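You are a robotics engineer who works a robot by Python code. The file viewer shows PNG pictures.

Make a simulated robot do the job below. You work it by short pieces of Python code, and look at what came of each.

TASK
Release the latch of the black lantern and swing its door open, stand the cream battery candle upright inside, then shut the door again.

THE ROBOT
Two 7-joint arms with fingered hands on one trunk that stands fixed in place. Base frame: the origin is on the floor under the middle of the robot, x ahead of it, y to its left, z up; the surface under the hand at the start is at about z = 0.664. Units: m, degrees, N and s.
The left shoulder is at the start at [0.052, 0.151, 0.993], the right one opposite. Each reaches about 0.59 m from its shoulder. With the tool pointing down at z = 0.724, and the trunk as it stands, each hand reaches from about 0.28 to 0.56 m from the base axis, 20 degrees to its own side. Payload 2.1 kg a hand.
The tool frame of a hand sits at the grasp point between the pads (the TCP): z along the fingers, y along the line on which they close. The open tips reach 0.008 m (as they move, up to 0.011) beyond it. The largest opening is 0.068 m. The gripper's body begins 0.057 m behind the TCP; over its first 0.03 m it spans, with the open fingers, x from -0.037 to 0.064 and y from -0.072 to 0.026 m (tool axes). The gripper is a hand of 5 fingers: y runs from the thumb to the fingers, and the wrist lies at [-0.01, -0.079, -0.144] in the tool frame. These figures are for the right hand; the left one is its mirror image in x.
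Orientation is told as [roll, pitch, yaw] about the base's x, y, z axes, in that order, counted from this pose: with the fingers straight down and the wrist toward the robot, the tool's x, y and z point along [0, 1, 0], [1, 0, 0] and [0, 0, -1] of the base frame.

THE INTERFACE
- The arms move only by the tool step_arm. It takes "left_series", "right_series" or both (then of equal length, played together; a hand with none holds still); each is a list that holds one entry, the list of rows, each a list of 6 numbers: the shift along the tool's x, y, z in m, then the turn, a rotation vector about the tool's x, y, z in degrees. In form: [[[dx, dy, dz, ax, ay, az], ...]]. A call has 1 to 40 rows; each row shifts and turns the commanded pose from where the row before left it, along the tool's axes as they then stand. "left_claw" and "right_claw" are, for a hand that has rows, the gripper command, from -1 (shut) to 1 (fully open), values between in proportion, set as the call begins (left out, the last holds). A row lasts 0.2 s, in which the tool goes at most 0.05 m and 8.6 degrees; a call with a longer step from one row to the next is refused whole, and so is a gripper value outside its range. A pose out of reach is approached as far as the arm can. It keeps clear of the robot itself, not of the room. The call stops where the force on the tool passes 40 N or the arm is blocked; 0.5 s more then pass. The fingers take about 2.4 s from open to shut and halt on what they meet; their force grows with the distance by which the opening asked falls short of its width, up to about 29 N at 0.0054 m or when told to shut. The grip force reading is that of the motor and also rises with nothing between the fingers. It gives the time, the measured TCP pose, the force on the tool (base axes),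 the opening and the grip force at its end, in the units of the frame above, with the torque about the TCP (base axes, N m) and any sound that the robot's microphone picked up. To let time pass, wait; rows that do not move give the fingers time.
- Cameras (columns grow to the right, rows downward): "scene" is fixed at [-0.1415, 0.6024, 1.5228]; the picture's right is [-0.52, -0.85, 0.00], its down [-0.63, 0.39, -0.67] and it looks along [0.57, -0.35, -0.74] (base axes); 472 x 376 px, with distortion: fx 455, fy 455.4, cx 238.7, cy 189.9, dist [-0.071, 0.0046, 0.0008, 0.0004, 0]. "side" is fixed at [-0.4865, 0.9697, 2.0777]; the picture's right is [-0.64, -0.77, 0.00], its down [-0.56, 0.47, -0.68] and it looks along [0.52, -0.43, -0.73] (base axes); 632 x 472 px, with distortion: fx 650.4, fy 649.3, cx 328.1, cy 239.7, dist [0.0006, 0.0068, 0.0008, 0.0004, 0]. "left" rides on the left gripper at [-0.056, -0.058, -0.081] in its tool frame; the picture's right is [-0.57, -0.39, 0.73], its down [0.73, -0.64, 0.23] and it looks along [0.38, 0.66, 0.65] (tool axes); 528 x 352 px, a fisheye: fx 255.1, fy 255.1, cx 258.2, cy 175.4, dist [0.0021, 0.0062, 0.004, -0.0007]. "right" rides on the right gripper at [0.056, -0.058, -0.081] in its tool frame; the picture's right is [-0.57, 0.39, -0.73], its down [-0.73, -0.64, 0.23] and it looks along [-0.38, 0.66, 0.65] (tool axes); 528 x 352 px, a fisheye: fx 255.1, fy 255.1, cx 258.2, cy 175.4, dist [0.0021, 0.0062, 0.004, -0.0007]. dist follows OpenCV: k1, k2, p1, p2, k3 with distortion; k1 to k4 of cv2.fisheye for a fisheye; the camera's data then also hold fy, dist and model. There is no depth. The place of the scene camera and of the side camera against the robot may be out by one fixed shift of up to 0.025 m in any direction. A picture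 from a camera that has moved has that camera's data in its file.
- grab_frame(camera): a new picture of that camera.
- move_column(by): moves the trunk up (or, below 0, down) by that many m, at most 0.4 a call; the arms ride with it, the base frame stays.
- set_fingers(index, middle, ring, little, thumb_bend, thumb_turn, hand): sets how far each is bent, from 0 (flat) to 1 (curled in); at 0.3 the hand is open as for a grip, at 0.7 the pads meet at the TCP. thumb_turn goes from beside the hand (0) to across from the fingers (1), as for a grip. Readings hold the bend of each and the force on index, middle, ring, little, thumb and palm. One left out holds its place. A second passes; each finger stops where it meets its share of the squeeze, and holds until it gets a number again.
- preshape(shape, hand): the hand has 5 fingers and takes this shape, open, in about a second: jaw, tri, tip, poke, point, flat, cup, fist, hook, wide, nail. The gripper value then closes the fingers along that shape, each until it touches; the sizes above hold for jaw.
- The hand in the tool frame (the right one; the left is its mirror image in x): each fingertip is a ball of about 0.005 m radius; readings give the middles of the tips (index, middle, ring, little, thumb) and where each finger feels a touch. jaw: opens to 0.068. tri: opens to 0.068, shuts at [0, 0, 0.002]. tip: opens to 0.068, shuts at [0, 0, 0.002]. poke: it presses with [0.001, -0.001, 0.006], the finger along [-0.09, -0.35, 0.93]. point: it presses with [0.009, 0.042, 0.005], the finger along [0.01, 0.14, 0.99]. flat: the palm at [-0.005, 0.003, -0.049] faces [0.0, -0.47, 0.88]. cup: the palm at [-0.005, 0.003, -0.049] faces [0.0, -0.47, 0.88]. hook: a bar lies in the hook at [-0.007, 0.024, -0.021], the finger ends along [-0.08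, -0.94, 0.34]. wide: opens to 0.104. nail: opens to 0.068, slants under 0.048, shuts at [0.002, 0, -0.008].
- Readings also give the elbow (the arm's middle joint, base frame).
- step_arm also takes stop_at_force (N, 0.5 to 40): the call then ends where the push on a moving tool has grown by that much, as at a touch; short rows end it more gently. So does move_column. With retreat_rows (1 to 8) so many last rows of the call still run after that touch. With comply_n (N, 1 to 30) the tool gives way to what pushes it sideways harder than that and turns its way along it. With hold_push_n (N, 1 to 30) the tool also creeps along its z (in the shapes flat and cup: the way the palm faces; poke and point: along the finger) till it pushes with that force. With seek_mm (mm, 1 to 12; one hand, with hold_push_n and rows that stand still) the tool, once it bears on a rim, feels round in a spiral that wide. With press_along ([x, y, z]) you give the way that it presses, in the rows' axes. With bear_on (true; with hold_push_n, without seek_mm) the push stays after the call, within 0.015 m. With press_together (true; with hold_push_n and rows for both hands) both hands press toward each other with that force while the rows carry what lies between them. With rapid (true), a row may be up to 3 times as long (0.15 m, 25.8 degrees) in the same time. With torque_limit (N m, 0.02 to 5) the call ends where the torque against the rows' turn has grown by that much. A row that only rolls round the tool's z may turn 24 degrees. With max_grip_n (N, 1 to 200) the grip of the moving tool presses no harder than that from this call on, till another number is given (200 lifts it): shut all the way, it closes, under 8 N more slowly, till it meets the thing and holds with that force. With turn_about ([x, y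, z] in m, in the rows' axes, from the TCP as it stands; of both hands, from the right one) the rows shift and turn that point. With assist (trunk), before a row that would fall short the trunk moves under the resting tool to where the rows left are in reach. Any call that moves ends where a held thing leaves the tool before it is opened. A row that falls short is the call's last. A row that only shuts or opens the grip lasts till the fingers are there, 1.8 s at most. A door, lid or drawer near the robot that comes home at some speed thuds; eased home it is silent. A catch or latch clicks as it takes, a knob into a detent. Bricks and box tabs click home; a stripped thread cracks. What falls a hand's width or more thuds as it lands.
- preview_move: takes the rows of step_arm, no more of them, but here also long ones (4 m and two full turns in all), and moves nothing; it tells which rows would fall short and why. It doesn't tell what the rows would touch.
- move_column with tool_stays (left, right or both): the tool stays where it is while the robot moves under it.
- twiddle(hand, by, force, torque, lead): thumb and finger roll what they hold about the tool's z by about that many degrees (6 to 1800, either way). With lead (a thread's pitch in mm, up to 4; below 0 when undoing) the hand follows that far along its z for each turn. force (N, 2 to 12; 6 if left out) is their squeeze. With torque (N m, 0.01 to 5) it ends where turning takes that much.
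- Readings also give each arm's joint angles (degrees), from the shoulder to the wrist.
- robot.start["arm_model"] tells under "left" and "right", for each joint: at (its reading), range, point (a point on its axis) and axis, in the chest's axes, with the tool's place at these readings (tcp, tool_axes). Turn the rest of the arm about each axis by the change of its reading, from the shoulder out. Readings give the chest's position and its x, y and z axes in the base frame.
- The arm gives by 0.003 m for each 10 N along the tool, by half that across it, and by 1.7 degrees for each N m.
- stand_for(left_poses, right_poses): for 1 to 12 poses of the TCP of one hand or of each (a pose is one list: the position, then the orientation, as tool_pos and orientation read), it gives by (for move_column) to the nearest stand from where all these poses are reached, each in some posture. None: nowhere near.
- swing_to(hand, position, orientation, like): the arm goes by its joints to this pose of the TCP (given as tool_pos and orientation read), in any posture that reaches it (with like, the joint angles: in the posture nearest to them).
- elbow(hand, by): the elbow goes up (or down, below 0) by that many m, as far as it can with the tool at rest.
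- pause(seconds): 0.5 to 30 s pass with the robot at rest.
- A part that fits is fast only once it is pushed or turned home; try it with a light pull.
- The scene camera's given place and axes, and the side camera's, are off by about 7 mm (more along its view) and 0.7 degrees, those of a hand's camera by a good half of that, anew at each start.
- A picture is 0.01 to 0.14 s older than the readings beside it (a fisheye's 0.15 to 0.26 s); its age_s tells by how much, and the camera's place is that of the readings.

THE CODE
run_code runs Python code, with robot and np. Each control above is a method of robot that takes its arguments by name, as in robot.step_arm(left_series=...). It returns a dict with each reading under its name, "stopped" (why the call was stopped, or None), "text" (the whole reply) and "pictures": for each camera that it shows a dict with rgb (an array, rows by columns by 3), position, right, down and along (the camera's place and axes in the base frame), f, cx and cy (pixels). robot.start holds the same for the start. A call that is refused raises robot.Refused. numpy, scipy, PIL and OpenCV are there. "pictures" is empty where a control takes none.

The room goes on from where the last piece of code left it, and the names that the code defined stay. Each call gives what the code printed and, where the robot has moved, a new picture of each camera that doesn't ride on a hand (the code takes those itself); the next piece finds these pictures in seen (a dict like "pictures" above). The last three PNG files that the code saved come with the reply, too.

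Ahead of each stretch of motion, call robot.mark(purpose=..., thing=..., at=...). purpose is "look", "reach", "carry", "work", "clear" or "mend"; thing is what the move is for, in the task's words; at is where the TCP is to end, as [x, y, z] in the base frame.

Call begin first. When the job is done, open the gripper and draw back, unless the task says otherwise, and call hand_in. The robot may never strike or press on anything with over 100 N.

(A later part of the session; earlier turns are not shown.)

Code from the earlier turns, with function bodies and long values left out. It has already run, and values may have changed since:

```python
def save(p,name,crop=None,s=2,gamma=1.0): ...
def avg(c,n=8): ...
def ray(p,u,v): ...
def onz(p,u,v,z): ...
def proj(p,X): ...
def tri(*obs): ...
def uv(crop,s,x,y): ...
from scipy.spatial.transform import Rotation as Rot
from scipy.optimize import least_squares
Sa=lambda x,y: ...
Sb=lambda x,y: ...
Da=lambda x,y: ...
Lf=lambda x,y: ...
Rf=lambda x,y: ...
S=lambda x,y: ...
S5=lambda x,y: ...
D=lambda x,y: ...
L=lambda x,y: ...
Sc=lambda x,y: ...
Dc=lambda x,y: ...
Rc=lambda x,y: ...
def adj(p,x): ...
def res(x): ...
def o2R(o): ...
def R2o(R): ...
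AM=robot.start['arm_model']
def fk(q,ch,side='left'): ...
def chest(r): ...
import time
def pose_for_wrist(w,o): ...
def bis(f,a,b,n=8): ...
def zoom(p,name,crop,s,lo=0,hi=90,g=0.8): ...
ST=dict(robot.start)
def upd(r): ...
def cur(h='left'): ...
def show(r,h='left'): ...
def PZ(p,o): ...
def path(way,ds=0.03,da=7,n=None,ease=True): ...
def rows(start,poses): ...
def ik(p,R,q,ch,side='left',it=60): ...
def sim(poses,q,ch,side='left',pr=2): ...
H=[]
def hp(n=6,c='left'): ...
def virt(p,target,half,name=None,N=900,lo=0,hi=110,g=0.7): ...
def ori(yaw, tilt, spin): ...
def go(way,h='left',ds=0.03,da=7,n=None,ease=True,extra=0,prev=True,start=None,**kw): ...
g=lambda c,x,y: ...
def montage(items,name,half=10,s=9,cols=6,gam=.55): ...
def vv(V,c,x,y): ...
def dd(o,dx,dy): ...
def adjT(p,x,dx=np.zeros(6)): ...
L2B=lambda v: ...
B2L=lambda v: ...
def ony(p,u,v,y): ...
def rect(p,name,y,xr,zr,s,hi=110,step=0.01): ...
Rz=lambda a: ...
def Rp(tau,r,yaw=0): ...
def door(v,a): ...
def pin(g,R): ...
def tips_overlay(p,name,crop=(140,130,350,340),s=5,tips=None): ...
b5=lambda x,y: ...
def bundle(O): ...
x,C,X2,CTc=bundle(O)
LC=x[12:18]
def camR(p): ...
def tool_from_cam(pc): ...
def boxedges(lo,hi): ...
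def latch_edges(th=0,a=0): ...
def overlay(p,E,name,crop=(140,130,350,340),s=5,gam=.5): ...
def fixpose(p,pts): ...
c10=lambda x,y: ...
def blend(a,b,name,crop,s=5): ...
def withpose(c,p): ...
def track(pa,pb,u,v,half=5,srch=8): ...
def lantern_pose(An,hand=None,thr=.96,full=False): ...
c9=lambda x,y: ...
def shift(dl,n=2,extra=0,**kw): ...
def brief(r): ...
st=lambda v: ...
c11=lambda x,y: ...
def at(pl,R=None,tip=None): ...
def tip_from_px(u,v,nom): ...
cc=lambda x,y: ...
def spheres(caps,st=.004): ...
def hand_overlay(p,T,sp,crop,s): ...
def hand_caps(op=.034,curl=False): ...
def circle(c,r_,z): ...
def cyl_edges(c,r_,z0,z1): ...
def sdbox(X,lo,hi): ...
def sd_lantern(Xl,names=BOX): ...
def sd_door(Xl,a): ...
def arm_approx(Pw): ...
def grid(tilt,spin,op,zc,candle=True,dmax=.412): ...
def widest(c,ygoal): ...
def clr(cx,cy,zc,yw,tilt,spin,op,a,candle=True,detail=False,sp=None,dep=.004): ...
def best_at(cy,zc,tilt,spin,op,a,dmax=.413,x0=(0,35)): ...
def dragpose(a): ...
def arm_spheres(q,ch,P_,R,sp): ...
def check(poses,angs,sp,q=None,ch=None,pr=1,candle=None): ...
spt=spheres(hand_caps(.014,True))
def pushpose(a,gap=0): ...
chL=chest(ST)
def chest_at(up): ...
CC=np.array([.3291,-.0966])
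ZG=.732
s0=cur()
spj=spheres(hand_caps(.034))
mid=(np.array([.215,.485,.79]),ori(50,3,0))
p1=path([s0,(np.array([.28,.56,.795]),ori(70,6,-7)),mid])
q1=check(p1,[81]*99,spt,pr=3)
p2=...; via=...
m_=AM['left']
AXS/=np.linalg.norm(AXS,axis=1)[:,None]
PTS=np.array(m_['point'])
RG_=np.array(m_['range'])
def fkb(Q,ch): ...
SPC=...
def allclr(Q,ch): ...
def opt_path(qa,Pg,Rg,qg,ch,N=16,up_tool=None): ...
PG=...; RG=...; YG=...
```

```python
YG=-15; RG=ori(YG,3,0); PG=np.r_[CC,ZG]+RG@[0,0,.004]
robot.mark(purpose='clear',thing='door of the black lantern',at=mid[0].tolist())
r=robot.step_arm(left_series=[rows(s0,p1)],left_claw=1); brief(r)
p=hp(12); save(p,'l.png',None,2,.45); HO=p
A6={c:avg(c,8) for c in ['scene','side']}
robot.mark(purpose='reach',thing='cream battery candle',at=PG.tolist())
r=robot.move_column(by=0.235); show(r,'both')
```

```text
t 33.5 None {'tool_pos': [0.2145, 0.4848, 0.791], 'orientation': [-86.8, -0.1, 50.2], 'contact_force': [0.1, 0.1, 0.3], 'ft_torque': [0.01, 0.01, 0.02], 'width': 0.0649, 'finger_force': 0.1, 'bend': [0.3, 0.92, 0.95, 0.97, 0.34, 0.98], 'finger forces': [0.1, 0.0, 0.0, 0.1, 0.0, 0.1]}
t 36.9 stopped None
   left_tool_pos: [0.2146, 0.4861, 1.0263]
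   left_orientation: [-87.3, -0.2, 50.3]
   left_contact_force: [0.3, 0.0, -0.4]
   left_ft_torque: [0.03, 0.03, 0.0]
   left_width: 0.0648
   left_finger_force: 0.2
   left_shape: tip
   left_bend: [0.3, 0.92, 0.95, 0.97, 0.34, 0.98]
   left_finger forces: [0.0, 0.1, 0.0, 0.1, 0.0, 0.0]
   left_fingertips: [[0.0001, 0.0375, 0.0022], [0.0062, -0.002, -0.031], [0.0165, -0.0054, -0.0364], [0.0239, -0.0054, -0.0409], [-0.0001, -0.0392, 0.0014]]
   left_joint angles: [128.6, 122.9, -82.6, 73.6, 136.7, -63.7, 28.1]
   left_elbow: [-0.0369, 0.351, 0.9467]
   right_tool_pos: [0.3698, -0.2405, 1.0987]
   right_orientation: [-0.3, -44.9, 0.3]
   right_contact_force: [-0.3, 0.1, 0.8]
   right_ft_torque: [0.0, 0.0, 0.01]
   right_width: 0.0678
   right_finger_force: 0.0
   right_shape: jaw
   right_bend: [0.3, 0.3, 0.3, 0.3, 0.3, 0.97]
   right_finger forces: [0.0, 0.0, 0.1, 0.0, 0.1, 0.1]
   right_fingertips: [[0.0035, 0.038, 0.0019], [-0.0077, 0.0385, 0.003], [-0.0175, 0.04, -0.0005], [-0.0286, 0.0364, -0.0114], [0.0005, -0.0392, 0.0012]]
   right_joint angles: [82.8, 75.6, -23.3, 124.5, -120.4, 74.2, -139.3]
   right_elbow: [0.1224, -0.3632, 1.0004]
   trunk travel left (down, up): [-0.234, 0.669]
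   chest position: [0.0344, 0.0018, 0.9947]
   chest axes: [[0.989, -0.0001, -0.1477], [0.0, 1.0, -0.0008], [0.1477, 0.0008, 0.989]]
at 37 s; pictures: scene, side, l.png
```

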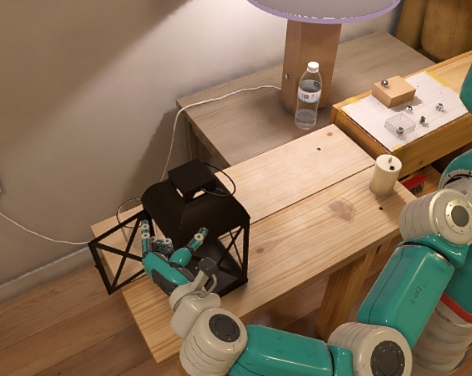

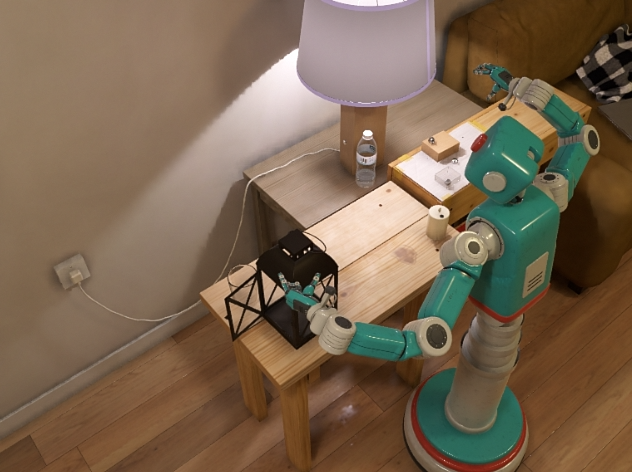

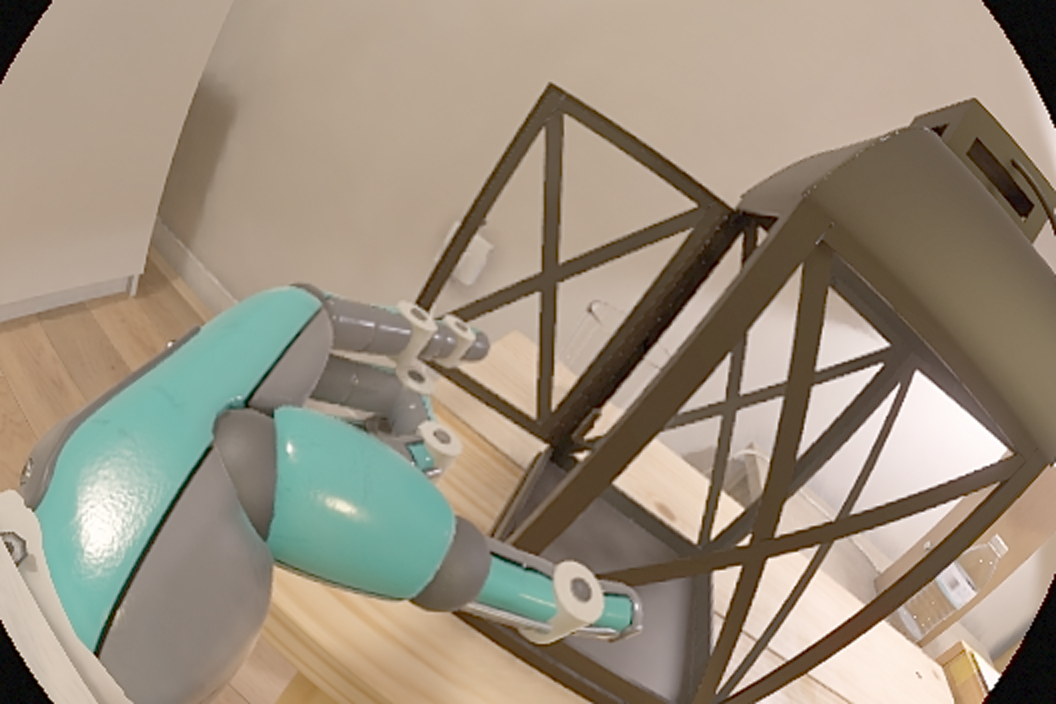

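```python
chH=chest(ST); qa=np.array(ST['left_joint angles']); s0=cur()
PRE=PG-RG@[0,0,.065]+[0,0,.012]
Q,c=opt_path(qa,PRE,RG,[52,33,-87,79,23,28,115],chH,N=20); P_,R,cl,cs=allclr(Q,chH); print(c)
for i in range(0,21,2): print(np.round(Q[i]).astype(int),np.round(P_[i],3),np.round(R2o(R[i])),'%.3f %.3f'%(cl[i].min(),cs[i].min()))
way=[(P_[i],R[i]) for i in range(2,21,2)]; way[-1]=(PRE,RG)
ARC=path([s0]+way,ds=.04)
print(len(ARC)); check(ARC+[(PG,RG)],[81]*99,spj,pr=2,candle=True)
print(robot.preview_move(left_series=[rows(s0,ARC+path([ARC[-1],(PG,RG)]))])['text'])
```

```text
37.29567487113352
[129 123 -83  74 137 -64  28] [0.21  0.485 1.027] [-87.  -0.  50.] 0.055 0.269
[120 120 -73  88 135 -58  42] [0.242 0.425 1.073] [-85.   0.  43.] 0.044 0.239
[110 115 -65 101 132 -51  56] [0.28  0.358 1.098] [-83.   2.  37.] 0.046 0.210
[ 99 107 -57 110 125 -44  68] [0.317 0.286 1.1  ] [-81.   3.  31.] 0.045 0.184
[ 88  97 -49 118 115 -37  78] [0.345 0.214 1.081] [-79.   3.  23.] 0.064 0.163
[ 76  85 -45 124 100 -32  87] [0.361 0.147 1.042] [-78.   4.  14.] 0.073 0.140
[ 63  74 -44 127  83 -26  92] [0.365 0.092 0.99 ] [-79.   4.   7.] 0.049 0.125
[ 52  64 -50 126  65 -16  97] [0.361 0.05  0.93 ] [-83.   4.   2.] 0.043 0.126
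[ 47  55 -61 117  48  -2 102] [0.357 0.016 0.869] [-88.   3.  -2.] 0.047 0.140
[ 47  44 -73 100  33  13 109] [ 0.354 -0.013  0.807] [-90.   1.  -6.] 0.060 0.150
[ 51  33 -85  79  20  28 117] [ 0.345 -0.038  0.747] [-87.   0. -15.] 0.065 0.170
20
0 [0.22  0.472 1.04 ] q [127 122 -81  77 136 -62  32] e0.000 d0.360 lant 0.096 door 0.201 tab 0.323 cand 0.365 el [-0.03  0.35  0.95] 
2 [0.249 0.411 1.08 ] q [120 119 -72  91 133 -58  46] e0.000 d0.330 lant 0.084 door 0.219 tab 0.332 cand 0.365 el [-0.03  0.35  0.97] 
4 [0.287 0.344 1.099] q [114 113 -67 103 127 -52  60] e0.000 d0.301 lant 0.094 door 0.232 tab 0.334 cand 0.364 el [-0.01  0.36  0.98] 
6 [0.323 0.273 1.099] q [109 103 -64 112 119 -46  73] e0.000 d0.278 lant 0.094 door 0.255 tab 0.329 cand 0.325 el [0.02 0.37 1.  ] 
8 [0.349 0.201 1.075] q [105  94 -66 119 111 -38  81] e0.000 d0.257 lant 0.087 door 0.280 tab 0.317 cand 0.284 el [0.06 0.37 1.  ] 
10 [0.362 0.135 1.033] q [ 99  85 -72 125 100 -27  87] e0.000 d0.241 lant 0.070 door 0.275 tab 0.301 cand 0.230 el [0.09 0.37 1.  ] 
12 [0.364 0.08  0.976] q [ 90  76 -80 127  77 -14 100] e0.000 d0.233 lant 0.049 door 0.250 tab 0.277 cand 0.174 el [0.13 0.36 0.99] 
14 [0.359 0.037 0.909] q [ 59  63 -65 124  40  -7 120] e0.000 d0.243 lant 0.045 door 0.233 tab 0.209 cand 0.116 el [0.15 0.34 0.93] 
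16 [0.356 0.001 0.838] q [ 44  49 -65 110  29   5 115] e0.000 d0.284 lant 0.065 door 0.245 tab 0.132 cand 0.064 el [0.15 0.3  0.87] 
18 [ 0.348 -0.031  0.765] q [ 50  37 -81  86  23  23 116] e0.000 d0.342 lant 0.064 door 0.251 tab 0.060 cand 0.040 el [0.18 0.26 0.85] 
20 [ 0.328 -0.1    0.732] q [ 46  20 -82  74  21  22 110] e0.000 d0.366 lant 0.105 door 0.292 tab 0.030 cand -0.001 el [0.18 0.2  0.82] 
every row is in reach
left fingertips at the last pose, as now bent (base frame): [[0.359, -0.113, 0.729], [0.33, -0.071, 0.725], [0.328, -0.064, 0.715], [0.33, -0.059, 0.708], [0.285, -0.092, 0.73]]
at 37 s; pictures: scene, side
```

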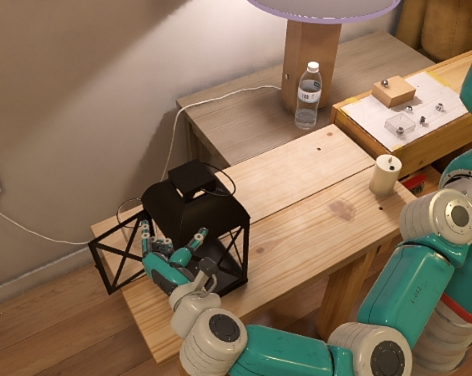

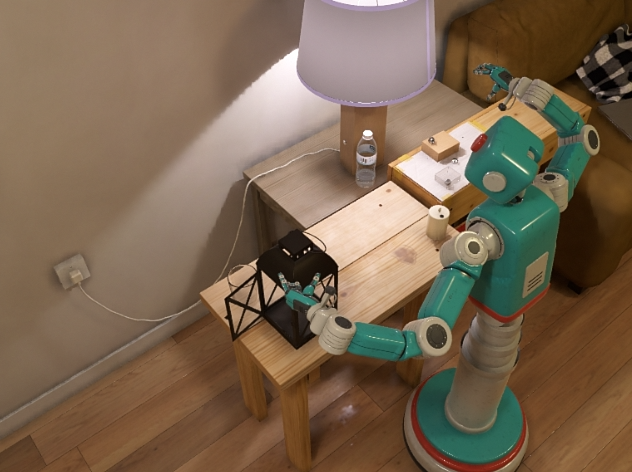

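```python
brief(robot.preshape(shape='wide',hand='left'))
r=robot.step_arm(left_series=[rows(s0,ARC)],left_claw=0.6); show(r)
p=hp(10); CH=X2['ctop'][2]+.001
overlay(adjT(p,LC),cyl_edges(CC,.03,.6636,CH),'a.png',(0,0,528,352),2,.8)
```

```text
t 37.8 None {'tool_pos': [0.2143, 0.4862, 1.0267], 'orientation': [-87.3, -0.2, 50.3], 'contact_force': [0.3, 0.2, -0.6], 'ft_torque': [0.0, 0.0, -0.03], 'width': 0.0937, 'finger_force': 0.0, 'bend': [0.11, 0.18, 0.19, 0.15, 0.0, 1.0], 'finger forces': [0.1, 0.0, 0.0, 0.1, 0.0, 0.0]}
t 43.0 stopped None
   left_tool_pos: [0.3411, -0.0382, 0.7453]
   left_orientation: [-87.0, 0.0, -15.5]
   left_contact_force: [-0.9, -0.1, 0.6]
   left_ft_torque: [-0.01, -0.04, 0.01]
   left_width: 0.0825
   left_finger_force: 0.0
   left_shape: wide
   left_bend: [0.23, 0.24, 0.22, 0.15, 0.01, 1.0]
   left_finger forces: [0.1, 0.0, 0.0, 0.0, 0.0, 0.0]
   left_fingertips: [[-0.0043, 0.046, -0.0024], [0.0072, 0.0454, -0.0018], [0.0181, 0.0471, -0.0048], [0.029, 0.0446, -0.018], [0.0006, -0.0457, -0.002]]
   left_joint angles: [48.8, 33.9, -83.2, 81.0, 18.1, 27.6, 117.1]
   left_elbow: [0.1828, 0.2541, 0.8476]
   left joints allow a turn about the tool's z of: [50.0, -60.0]
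   trunk travel left (down, up): [-0.234, 0.669]
   chest position: [0.0365, -0.0005, 0.9956]
   chest axes: [[0.9889, 0.0001, -0.1487], [0.0, 1.0, 0.0009], [0.1487, -0.0009, 0.9889]]
at 43 s; pictures: scene, side, a.png
```

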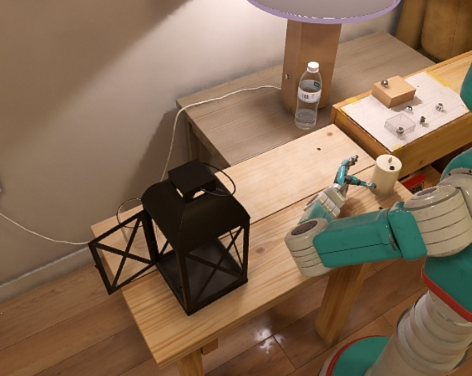

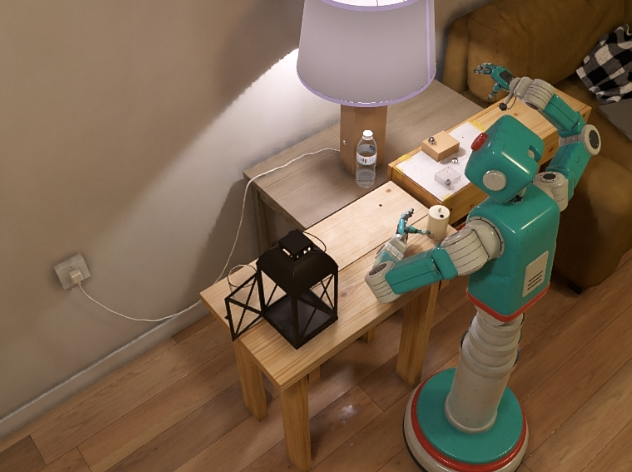

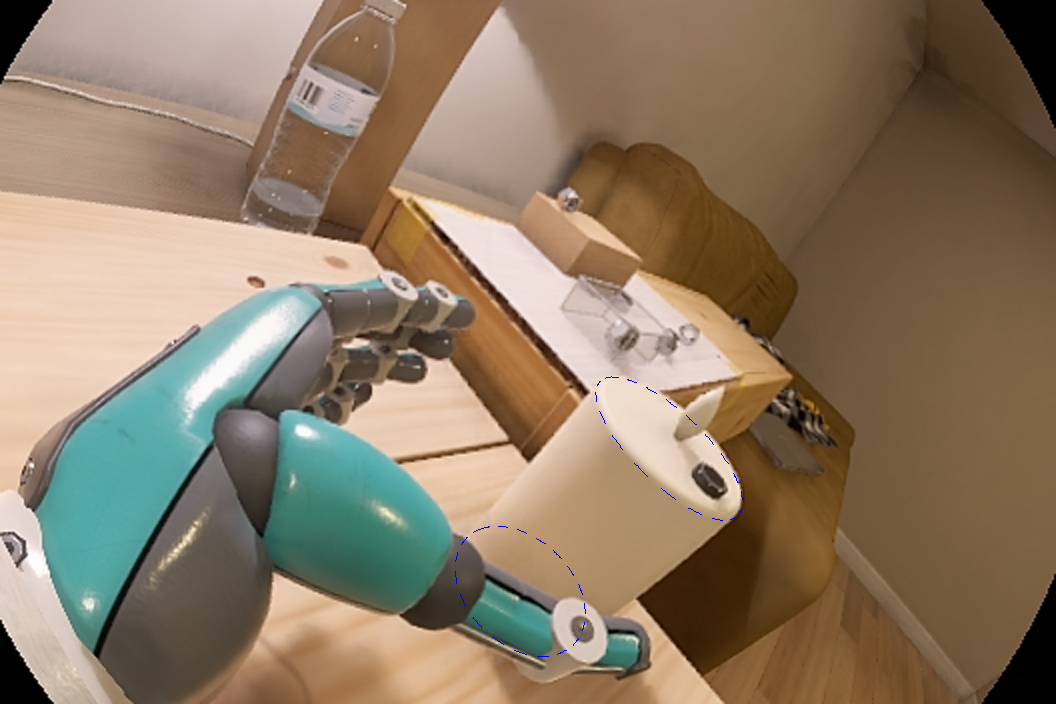

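```python
T=tool_from_cam(adjT(H[-1],LC)); print(T[0],cur()[0])
s=((T[0]+cur()[0])/2,cur()[1])
ZG=.731; PG=np.r_[CC,ZG]+RG@[0,0,.004]
r=robot.step_arm(left_series=[rows(s,path([s,(PG,RG)],ds=.015))]); brief(r)
p=hp(6); overlay(adjT(p,LC),cyl_edges(CC,.03,.6636,CH),'a.png',(0,0,528,352),2,.8); print(PG)
```

```text
[ 0.3401 -0.0359  0.7457] [ 0.3411 -0.0382  0.7453]
t 44.6 None {'tool_pos': [0.3272, -0.1038, 0.7299], 'orientation': [-87.1, 0.2, -15.0], 'contact_force': [-0.3, -0.1, 0.3], 'ft_torque': [0.0, 0.02, -0.03], 'width': 0.0825, 'finger_force': 0.0, 'bend': [0.23, 0.24, 0.22, 0.15, 0.01, 1.0], 'finger forces': [0.0, 0.0, 0.0, 0.1, 0.0, 0.0]}
[ 0.3281 -0.1005  0.7308]
at 45 s; pictures: scene, side, a.png
```

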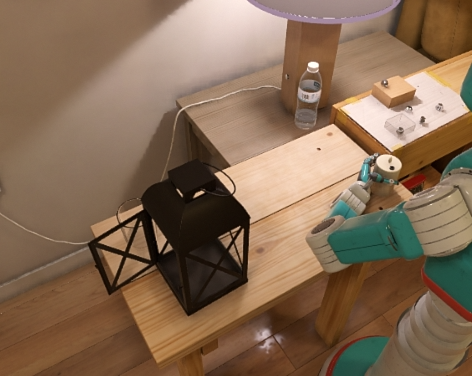

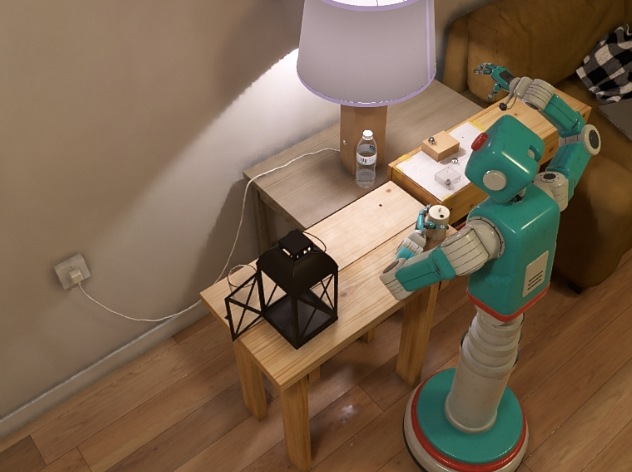

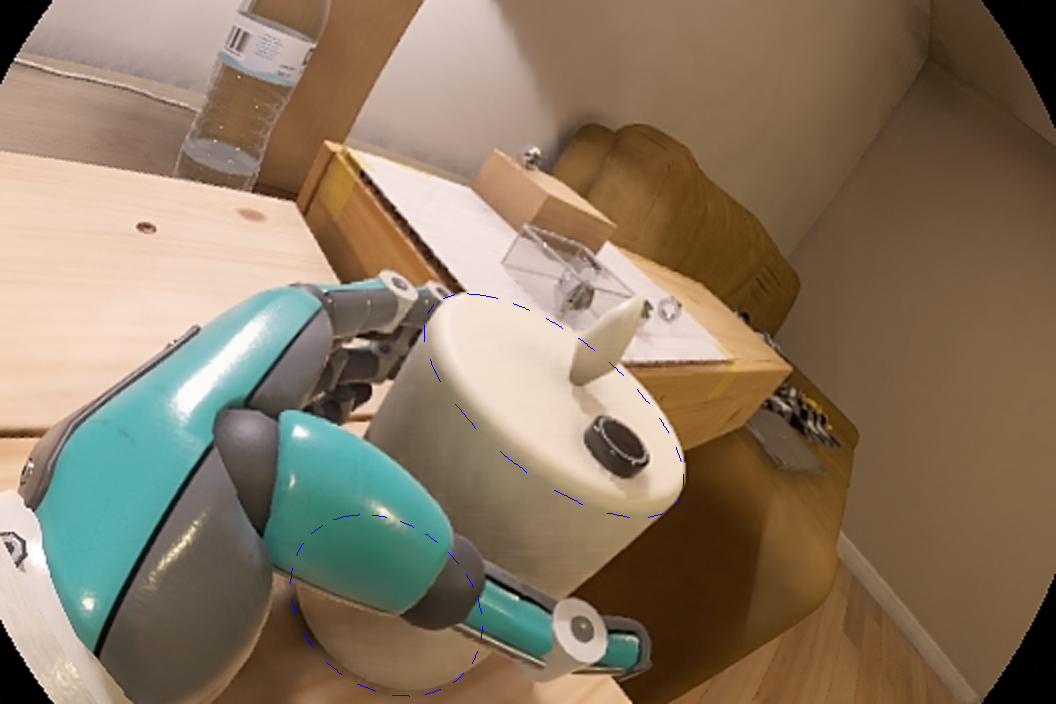

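```python
T=tool_from_cam(adjT(H[-1],LC)); print('candle in tool',T[1].T@(np.r_[CC,T[0][2]]-T[0]))
r=robot.step_arm(left_series=[[[0]*6]*3],left_claw=-1,max_grip_n=7); show(r)
p=hp(6); overlay(adjT(p,LC),cyl_edges(CC,.03,.6636,CH),'a.png',(0,0,528,352),2,.8)
```

```text
candle in tool [ 0.0002 -0.001  -0.0045]
t 46.9 stopped None
   left_tool_pos: [0.3274, -0.1037, 0.7301]
   left_orientation: [-87.1, 0.1, -15.0]
   left_contact_force: [-0.4, 1.6, 0.6]
   left_mean force: [0.06, -0.02, 0.08]
   left_ft_torque: [-0.01, -0.09, 0.01]
   left_width: 0.0617
   left_finger_force: 7.1
   left_shape: wide
   left_bend: [0.39, 0.4, 0.4, 0.43, 0.33, 0.98]
   left_finger forces: [2.9, 2.7, 1.5, 2.6, 9.3, 0.0]
   left_fingertips: [[-0.0038, 0.0307, 0.0034], [0.0065, 0.0306, 0.0028], [0.0177, 0.0299, 0.002], [0.0282, 0.0292, -0.0094], [0.0001, -0.0371, 0.0017]]
   left_touch: [[-0.0039, 0.027, 0.0016], [0.0067, 0.0276, 0.0029], [0.0178, 0.0266, -0.0005], [0.0279, 0.0252, -0.0113], [-0.0012, -0.0301, -0.0131]]
   left_joint angles: [43.8, 20.2, -80.0, 74.2, 18.0, 21.6, 110.3]
   left_elbow: [0.1799, 0.2005, 0.825]
   left joints allow a turn about the tool's z of: [40.0, -60.0]
   trunk travel left (down, up): [-0.234, 0.669]
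   chest position: [0.0365, -0.0008, 0.9956]
   chest axes: [[0.9889, 0.0002, -0.1487], [0.0, 1.0, 0.0012], [0.1487, -0.0012, 0.9889]]
at 47 s; pictures: scene, side, a.png
```

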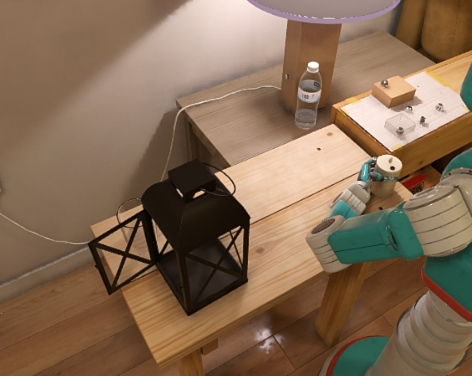

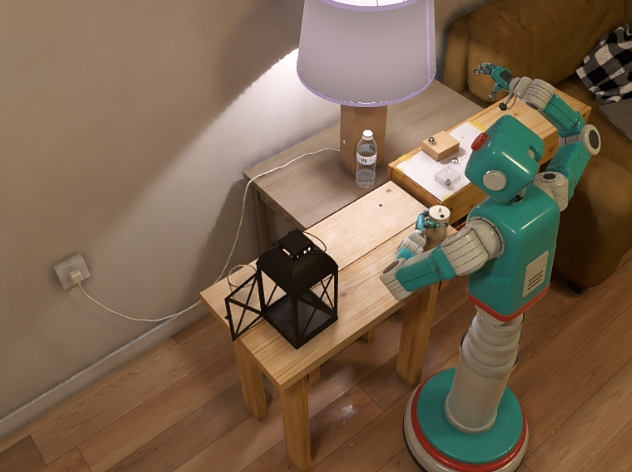

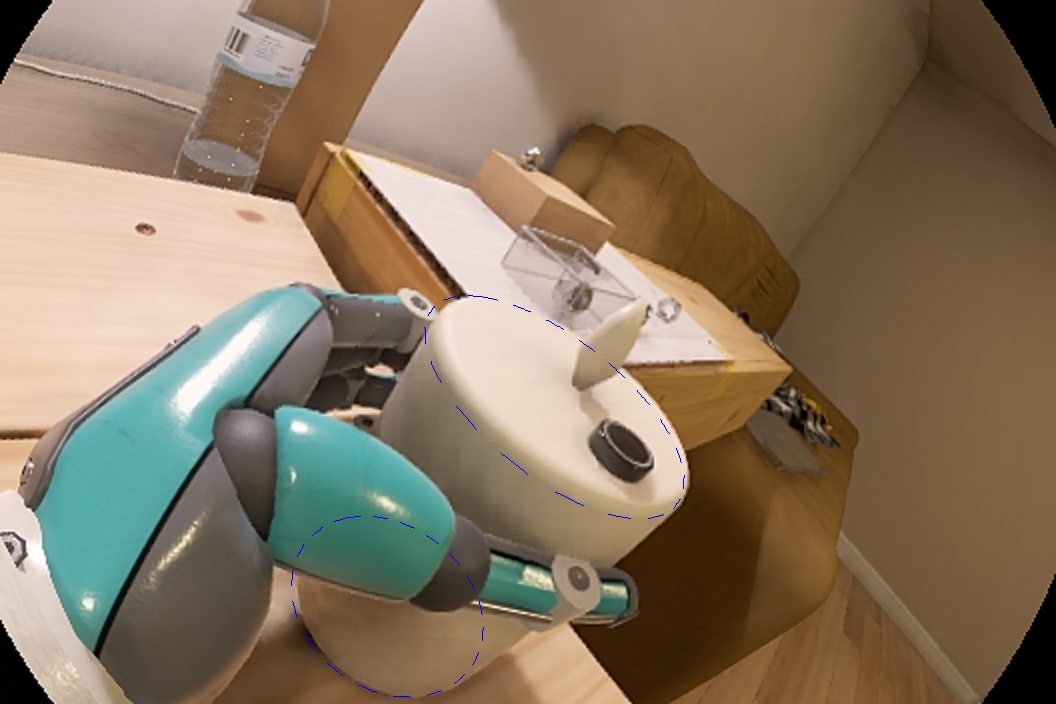

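```python
GRASP=cur(); HG=H[-1]
END=(np.array([.212,.515,1.004]),ori(62,3,0))
robot.mark(purpose='carry',thing='cream battery candle',at=L2B([-.008,.018,.737]).tolist())
LIFT=(GRASP[0]+[.004,.012,.045],RG)
r=robot.step_arm(left_series=[rows(GRASP,path([GRASP,(GRASP[0]+[0,.001,.015],RG),LIFT],ds=.012))+[[0]*6]*0]); show(r)
p=hp(6); blend(HG,p,'a.png',None,2)
```

```text
t 48.3 stopped None
   left_tool_pos: [0.3325, -0.0908, 0.774]
   left_orientation: [-87.1, 0.2, -15.0]
   left_contact_force: [0.4, -0.4, -1.9]
   left_ft_torque: [0.03, 0.01, -0.01]
   left_width: 0.0612
   left_finger_force: 6.8
   left_shape: wide
   left_bend: [0.39, 0.4, 0.4, 0.43, 0.33, 0.98]
   left_finger forces: [3.4, 3.1, 1.0, 1.6, 9.2, 0.0]
   left_fingertips: [[-0.0043, 0.0311, 0.0032], [0.0075, 0.0307, 0.0036], [0.0194, 0.0308, -0.0004], [0.0294, 0.0297, -0.0092], [-0.0002, -0.0371, 0.0023]]
   left_touch: [[-0.0044, 0.0288, 0.0022], [0.0086, 0.0279, 0.0028], [0.0189, 0.0276, 0.0], [0.0297, 0.0255, -0.0109], [-0.0015, -0.0291, -0.0119]]
   left_joint angles: [47.5, 28.1, -78.6, 89.9, 20.3, 12.4, 112.6]
   left_elbow: [0.186, 0.2341, 0.8371]
   left joints allow a turn about the tool's z of: [60.0, -60.0]
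   trunk travel left (down, up): [-0.234, 0.669]
   chest position: [0.0367, -0.0008, 0.9956]
   chest axes: [[0.9889, 0.0002, -0.1488], [0.0, 1.0, 0.0012], [0.1488, -0.0011, 0.9889]]
at 48 s; pictures: scene, side, a.png
```

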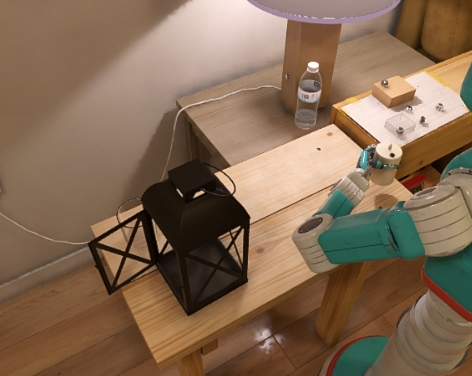

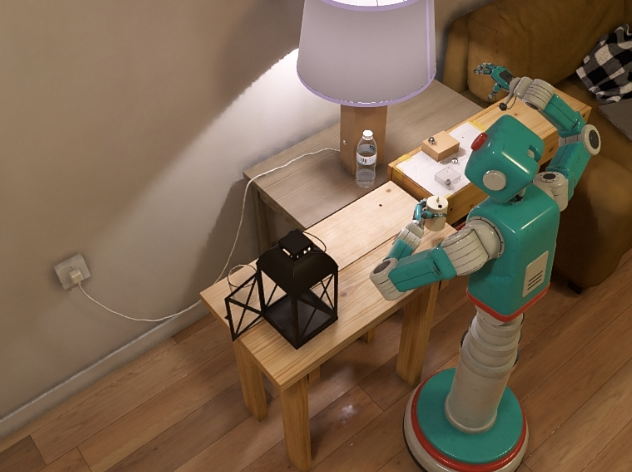

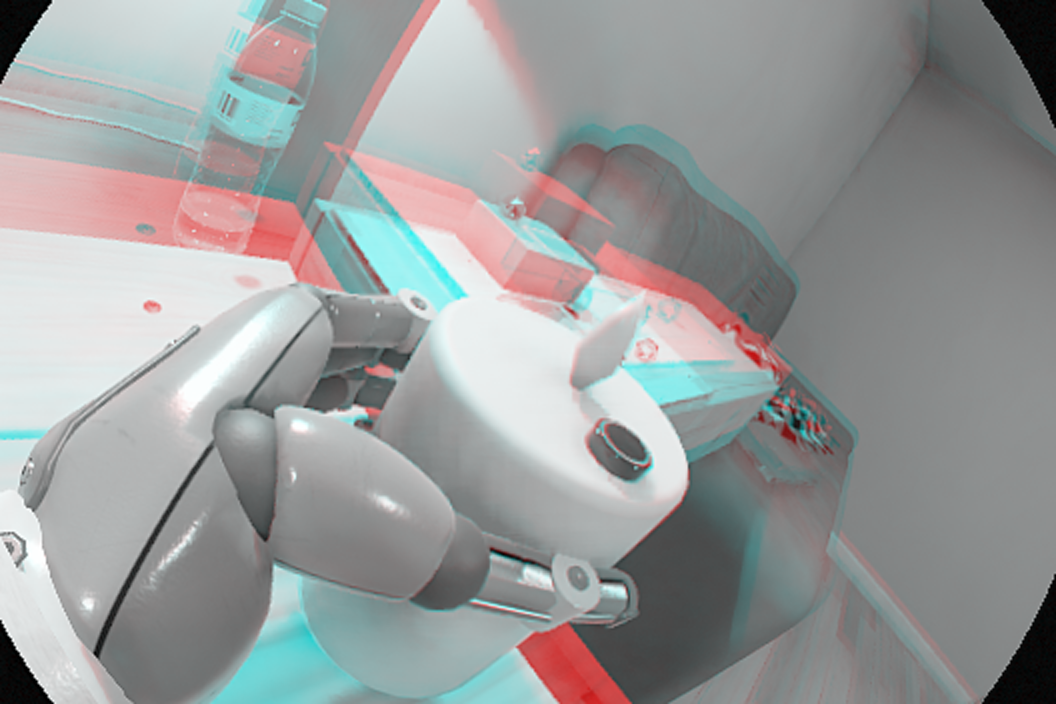

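```python
s0=cur(); qa=np.array(ST['left_joint angles']); chH=chest(ST); Qf=Q.copy()
def opt_path2(Q0,Pg,Rg,ch):
    N=len(Q0)-1; qa=Q0[0]; up_tool=Rg.T@[0,0,1]
    def fn(v):
        Q=np.r_[[qa],v.reshape(N,7)]; P_,R,cl,cs=allclr(Q,ch)
        r=[np.diff(Q,axis=0).ravel()/12,np.diff(Q,2,axis=0).ravel()/3,np.diff(P_,axis=0).ravel()/.03,np.diff(P_,2,axis=0).ravel()/.01,
           np.maximum(.05-cl,0).ravel()/.004,np.maximum(.055-cs,0).ravel()/.004,(R@up_tool)[:,:2].ravel()/.15,
           np.maximum(Q-(RG_[:,1]-[20,12,28,14,20,20,20]),0).ravel()/2,np.maximum(RG_[:,0]+[20,15,28,20,20,20,20]-Q,0).ravel()/2,
           np.maximum(32-np.hypot(Q[:,1]-90,Q[:,5]),0)/4,(P_[-1]-Pg)/.0003,Rot.from_matrix(Rg@R[-1].T).as_rotvec()/.002]
        return np.concatenate(r)
    s=least_squares(fn,Q0[1:].ravel(),max_nfev=60); return np.r_[[qa],s.x.reshape(N,7)],s.cost
Q0=Qf[::-1].copy(); Q0[0]=qa
Q,c=opt_path2(Q0,END[0],END[1],chH); P_,R,cl,cs=allclr(Q,chH); print(c)
for i in range(0,21,2): print(np.round(Q[i]).astype(int),np.round(P_[i],3),np.round(R2o(R[i])),'%.3f %.3f'%(cl[i].min(),cs[i].min()))
way=[(P_[i],R[i]) for i in range(2,21,2)]; way[-1]=END
ARC2=path([s0]+way,ds=.032,da=6)
spc=np.r_[spheres(hand_caps(.031)),[[xx,-.002,-.004,.031] for xx in (-.005,.015,.03,.045)]]
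check(ARC2,[81]*99,spc,pr=3)
print(robot.preview_move(left_series=[rows(s0,ARC2)])['text'])
```

```text
40.56283115035978
[ 48  28 -79  90  20  12 113] [ 0.329 -0.092  0.775] [-87.   0. -15.] 0.079 0.147
[ 44  41 -67 110  31   1 107] [ 0.339 -0.046  0.836] [-89.   1.  -8.] 0.067 0.130
[ 44  53 -54 124  45  -9 104] [0.344 0.001 0.898] [-88.   1.  -4.] 0.053 0.123
[ 50  64 -42 130  62 -19 102] [0.354 0.047 0.962] [-85.   1.   2.] 0.048 0.108
[ 62  75 -36 128  80 -26 100] [0.365 0.097 1.026] [-83.   1.   9.] 0.060 0.120
[ 74  87 -38 123  96 -31  95] [0.363 0.16  1.079] [-83.   2.  19.] 0.095 0.143
[ 87  99 -44 116 109 -35  87] [0.347 0.234 1.114] [-84.   1.  29.] 0.077 0.168
[ 99 109 -53 109 119 -40  75] [0.316 0.313 1.125] [-85.   1.  39.] 0.069 0.189
[110 117 -64  99 125 -46  61] [0.277 0.39  1.111] [-86.  -0.  48.] 0.058 0.213
[120 123 -75  88 129 -50  45] [0.241 0.459 1.069] [-87.  -0.  55.] 0.049 0.240
[130 126 -88  75 132 -52  28] [0.212 0.515 1.004] [-87.   0.  62.] 0.056 0.267
0 [ 0.334 -0.082  0.786] q [ 47  31 -77  93  21  11 113] e0.000 d0.325 lant 0.076 door 0.264 tab 0.047 cand 9.000 el [0.18 0.24 0.84] 
3 [ 0.341 -0.027  0.861] q [ 44  46 -62 116  27  -3 116] e0.000 d0.265 lant 0.070 door 0.247 tab 0.121 cand 9.000 el [0.16 0.29 0.86] 
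6 [0.35  0.027 0.935] q [ 56  63 -58 129  38 -10 123] e0.000 d0.228 lant 0.051 door 0.238 tab 0.196 cand 9.000 el [0.15 0.33 0.92] 
9 [0.363 0.082 1.009] q [ 87  77 -70 129  72 -15 109] e0.000 d0.226 lant 0.059 door 0.258 tab 0.270 cand 9.000 el [0.12 0.36 0.99] 
12 [0.364 0.15  1.073] q [ 98  87 -64 124  96 -28  96] e0.000 d0.242 lant 0.096 door 0.288 tab 0.307 cand 9.000 el [0.09 0.37 1.01] 
15 [0.347 0.231 1.113] q [104  97 -59 117 106 -38  89] e0.000 d0.264 lant 0.088 door 0.283 tab 0.324 cand 9.000 el [0.05 0.37 1.01] 
18 [0.314 0.316 1.125] q [107 108 -59 108 116 -44  77] e0.000 d0.287 lant 0.078 door 0.243 tab 0.335 cand 9.000 el [0.   0.36 1.  ] 
21 [0.273 0.398 1.108] q [113 117 -66  98 124 -47  60] e0.000 d0.313 lant 0.066 door 0.212 tab 0.336 cand 9.000 el [-0.03  0.35  0.98] 
24 [0.236 0.468 1.061] q [121 123 -77  86 130 -50  42] e0.000 d0.341 lant 0.061 door 0.188 tab 0.322 cand 9.000 el [-0.04  0.34  0.96] 
27 [0.212 0.515 1.004] q [130 126 -88  75 133 -52  28] e0.000 d0.364 lant 0.065 door 0.167 tab 0.265 cand 9.000 el [-0.04  0.34  0.94] 
every row is in reach
left fingertips at the last pose, as now bent (base frame): [[0.227, 0.54, 1.01], [0.226, 0.54, 0.998], [0.223, 0.542, 0.987], [0.214, 0.545, 0.978], [0.194, 0.482, 1.006]]
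at 48 s; pictures: scene, side
```

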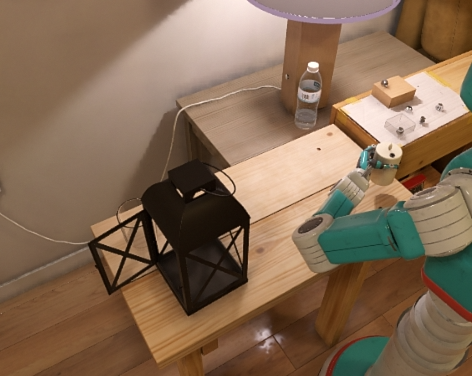

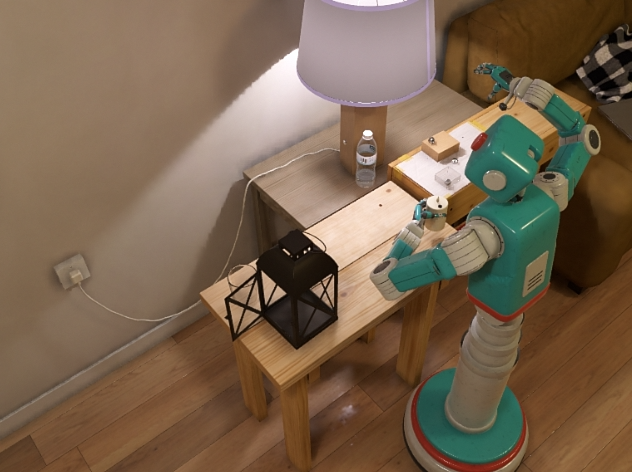

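```python
r=robot.step_arm(left_series=[rows(s0,ARC2)]); show(r,'both')
p=hp(6); blend(HG,p,'a.png',None,2)
```

```text
t 54.9 stopped None
   left_tool_pos: [0.2099, 0.5152, 1.0053]
   left_orientation: [-87.0, -0.2, 62.3]
   left_contact_force: [0.4, 0.9, -2.1]
   left_ft_torque: [0.0, 0.03, 0.02]
   left_width: 0.0616
   left_finger_force: 7.1
   left_shape: wide
   left_bend: [0.39, 0.4, 0.4, 0.41, 0.34, 0.98]
   left_finger forces: [3.2, 2.8, 1.6, 0.1, 7.7, 0.0]
   left_fingertips: [[-0.0039, 0.0301, 0.0027], [0.0071, 0.0302, 0.0033], [0.018, 0.0306, 0.0003], [0.0275, 0.0316, -0.0082], [-0.0001, -0.037, 0.0013]]
   left_touch: [[-0.0041, 0.0272, 0.0021], [0.0063, 0.0271, 0.003], [0.018, 0.0264, -0.0003], -, [-0.0012, -0.0304, -0.0132]]
   left_joint angles: [129.5, 127.4, -85.9, 77.4, 131.3, -52.0, 29.6]
   left_elbow: [-0.0477, 0.3397, 0.9372]
   right_tool_pos: [0.3691, -0.2424, 1.1001]
   right_orientation: [-0.4, -44.9, 0.3]
   right_contact_force: [0.2, -0.6, -0.1]
   right_ft_torque: [0.0, 0.0, -0.01]
   right_width: 0.0678
   right_finger_force: 0.1
   right_shape: jaw
   right_bend: [0.3, 0.3, 0.3, 0.3, 0.3, 0.97]
   right_finger forces: [0.0, 0.0, 0.1, 0.0, 0.1, 0.0]
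   right_fingertips: [[0.0035, 0.038, 0.0019], [-0.0077, 0.0385, 0.003], [-0.0175, 0.04, -0.0005], [-0.0286, 0.0364, -0.0114], [0.0005, -0.0392, 0.0012]]
   right_joint angles: [82.8, 75.7, -23.2, 124.3, -120.3, 74.1, -139.5]
   right_elbow: [0.1212, -0.3585, 1.0001]
   left joints allow a turn about the tool's z of: [70.0, -70.0]
   trunk travel left (down, up): [-0.234, 0.669]
   chest position: [0.0349, 0.0006, 0.9947]
   chest axes: [[0.989, -0.0002, -0.1479], [0.0, 1.0, -0.001], [0.1479, 0.0009, 0.989]]
at 55 s; pictures: scene, side, a.png
```

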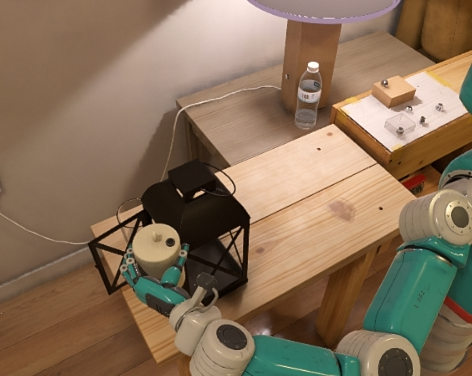

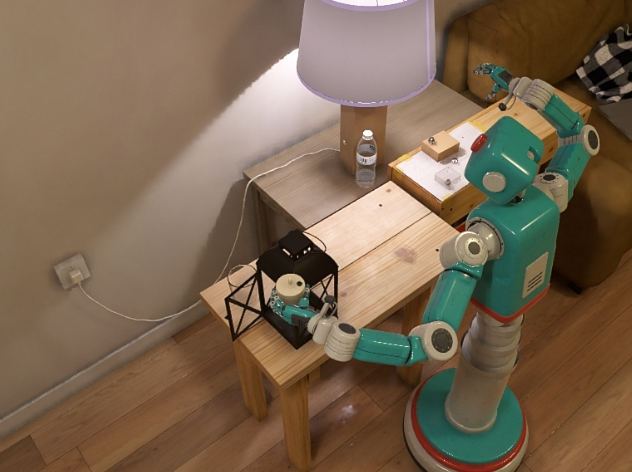

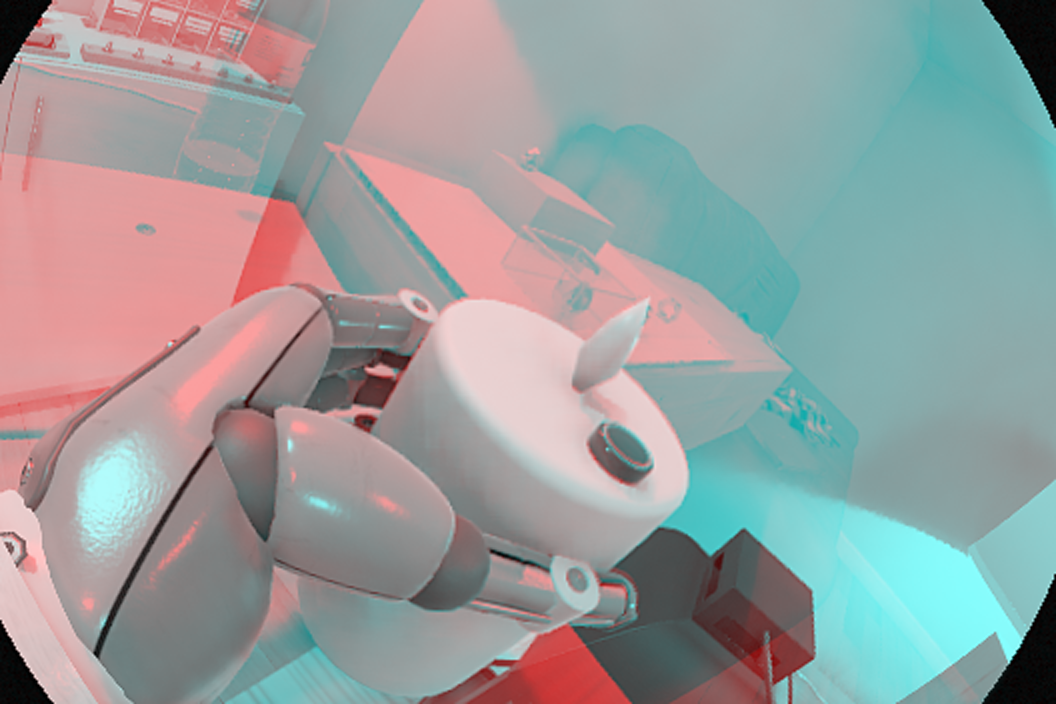

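```python
r=robot.move_column(by=-0.235); show(r)
p=hp(10); overlay(adjT(p,LC),latch_edges(88,81),'a.png',(0,0,528,352),2,.5)
E=latch_edges(88,81)+[(L2B(u),L2B(v),(0,255,0)) for u,v in boxedges([-.058,.069,.686],[.058,.069,.686])]+[(L2B(u),L2B(v),(0,255,255)) for u,v in boxedges([-.067,-.067,.670],[.067,.067,.670])]
overlay(adjT(HO,LC),E,'b.png',(220,170,400,330),6,.4)
overlay(adjT(HO,LC),[],'c.png',(220,170,400,330),6,.4)
```

```text
t 58.4 stopped None
   left_tool_pos: [0.2076, 0.5137, 0.7736]
   left_orientation: [-87.1, 0.0, 62.3]
   left_contact_force: [0.0, -0.1, -1.3]
   left_ft_torque: [-0.01, 0.01, 0.02]
   left_width: 0.0573
   left_finger_force: 6.7
   left_shape: wide
   left_bend: [0.39, 0.4, 0.4, 0.41, 0.34, 0.98]
   left_finger forces: [3.4, 3.0, 1.4, 0.1, 7.9, 0.0]
   left_fingertips: [[-0.0038, 0.0302, 0.0029], [0.0071, 0.0302, 0.0033], [0.018, 0.0306, 0.0003], [0.0275, 0.0316, -0.0082], [0.0005, -0.0363, 0.0018]]
   left_touch: [[-0.0042, 0.0281, 0.0022], [0.0066, 0.0262, 0.0036], [0.0172, 0.0268, -0.0007], -, [-0.0002, -0.0303, -0.0129]]
   left_joint angles: [138.9, 131.7, -79.4, 75.4, 132.5, -60.0, 28.6]
   left_elbow: [-0.019, 0.3302, 0.6977]
   trunk travel left (down, up): [0.0, 0.904]
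   chest position: [0.0772, 0.001, 0.7617]
   chest axes: [[0.9402, -0.0003, -0.3406], [0.0, 1.0, -0.0009], [0.3406, 0.0008, 0.9402]]
at 58 s; pictures: scene, side, a.png, b.png, c.png
```

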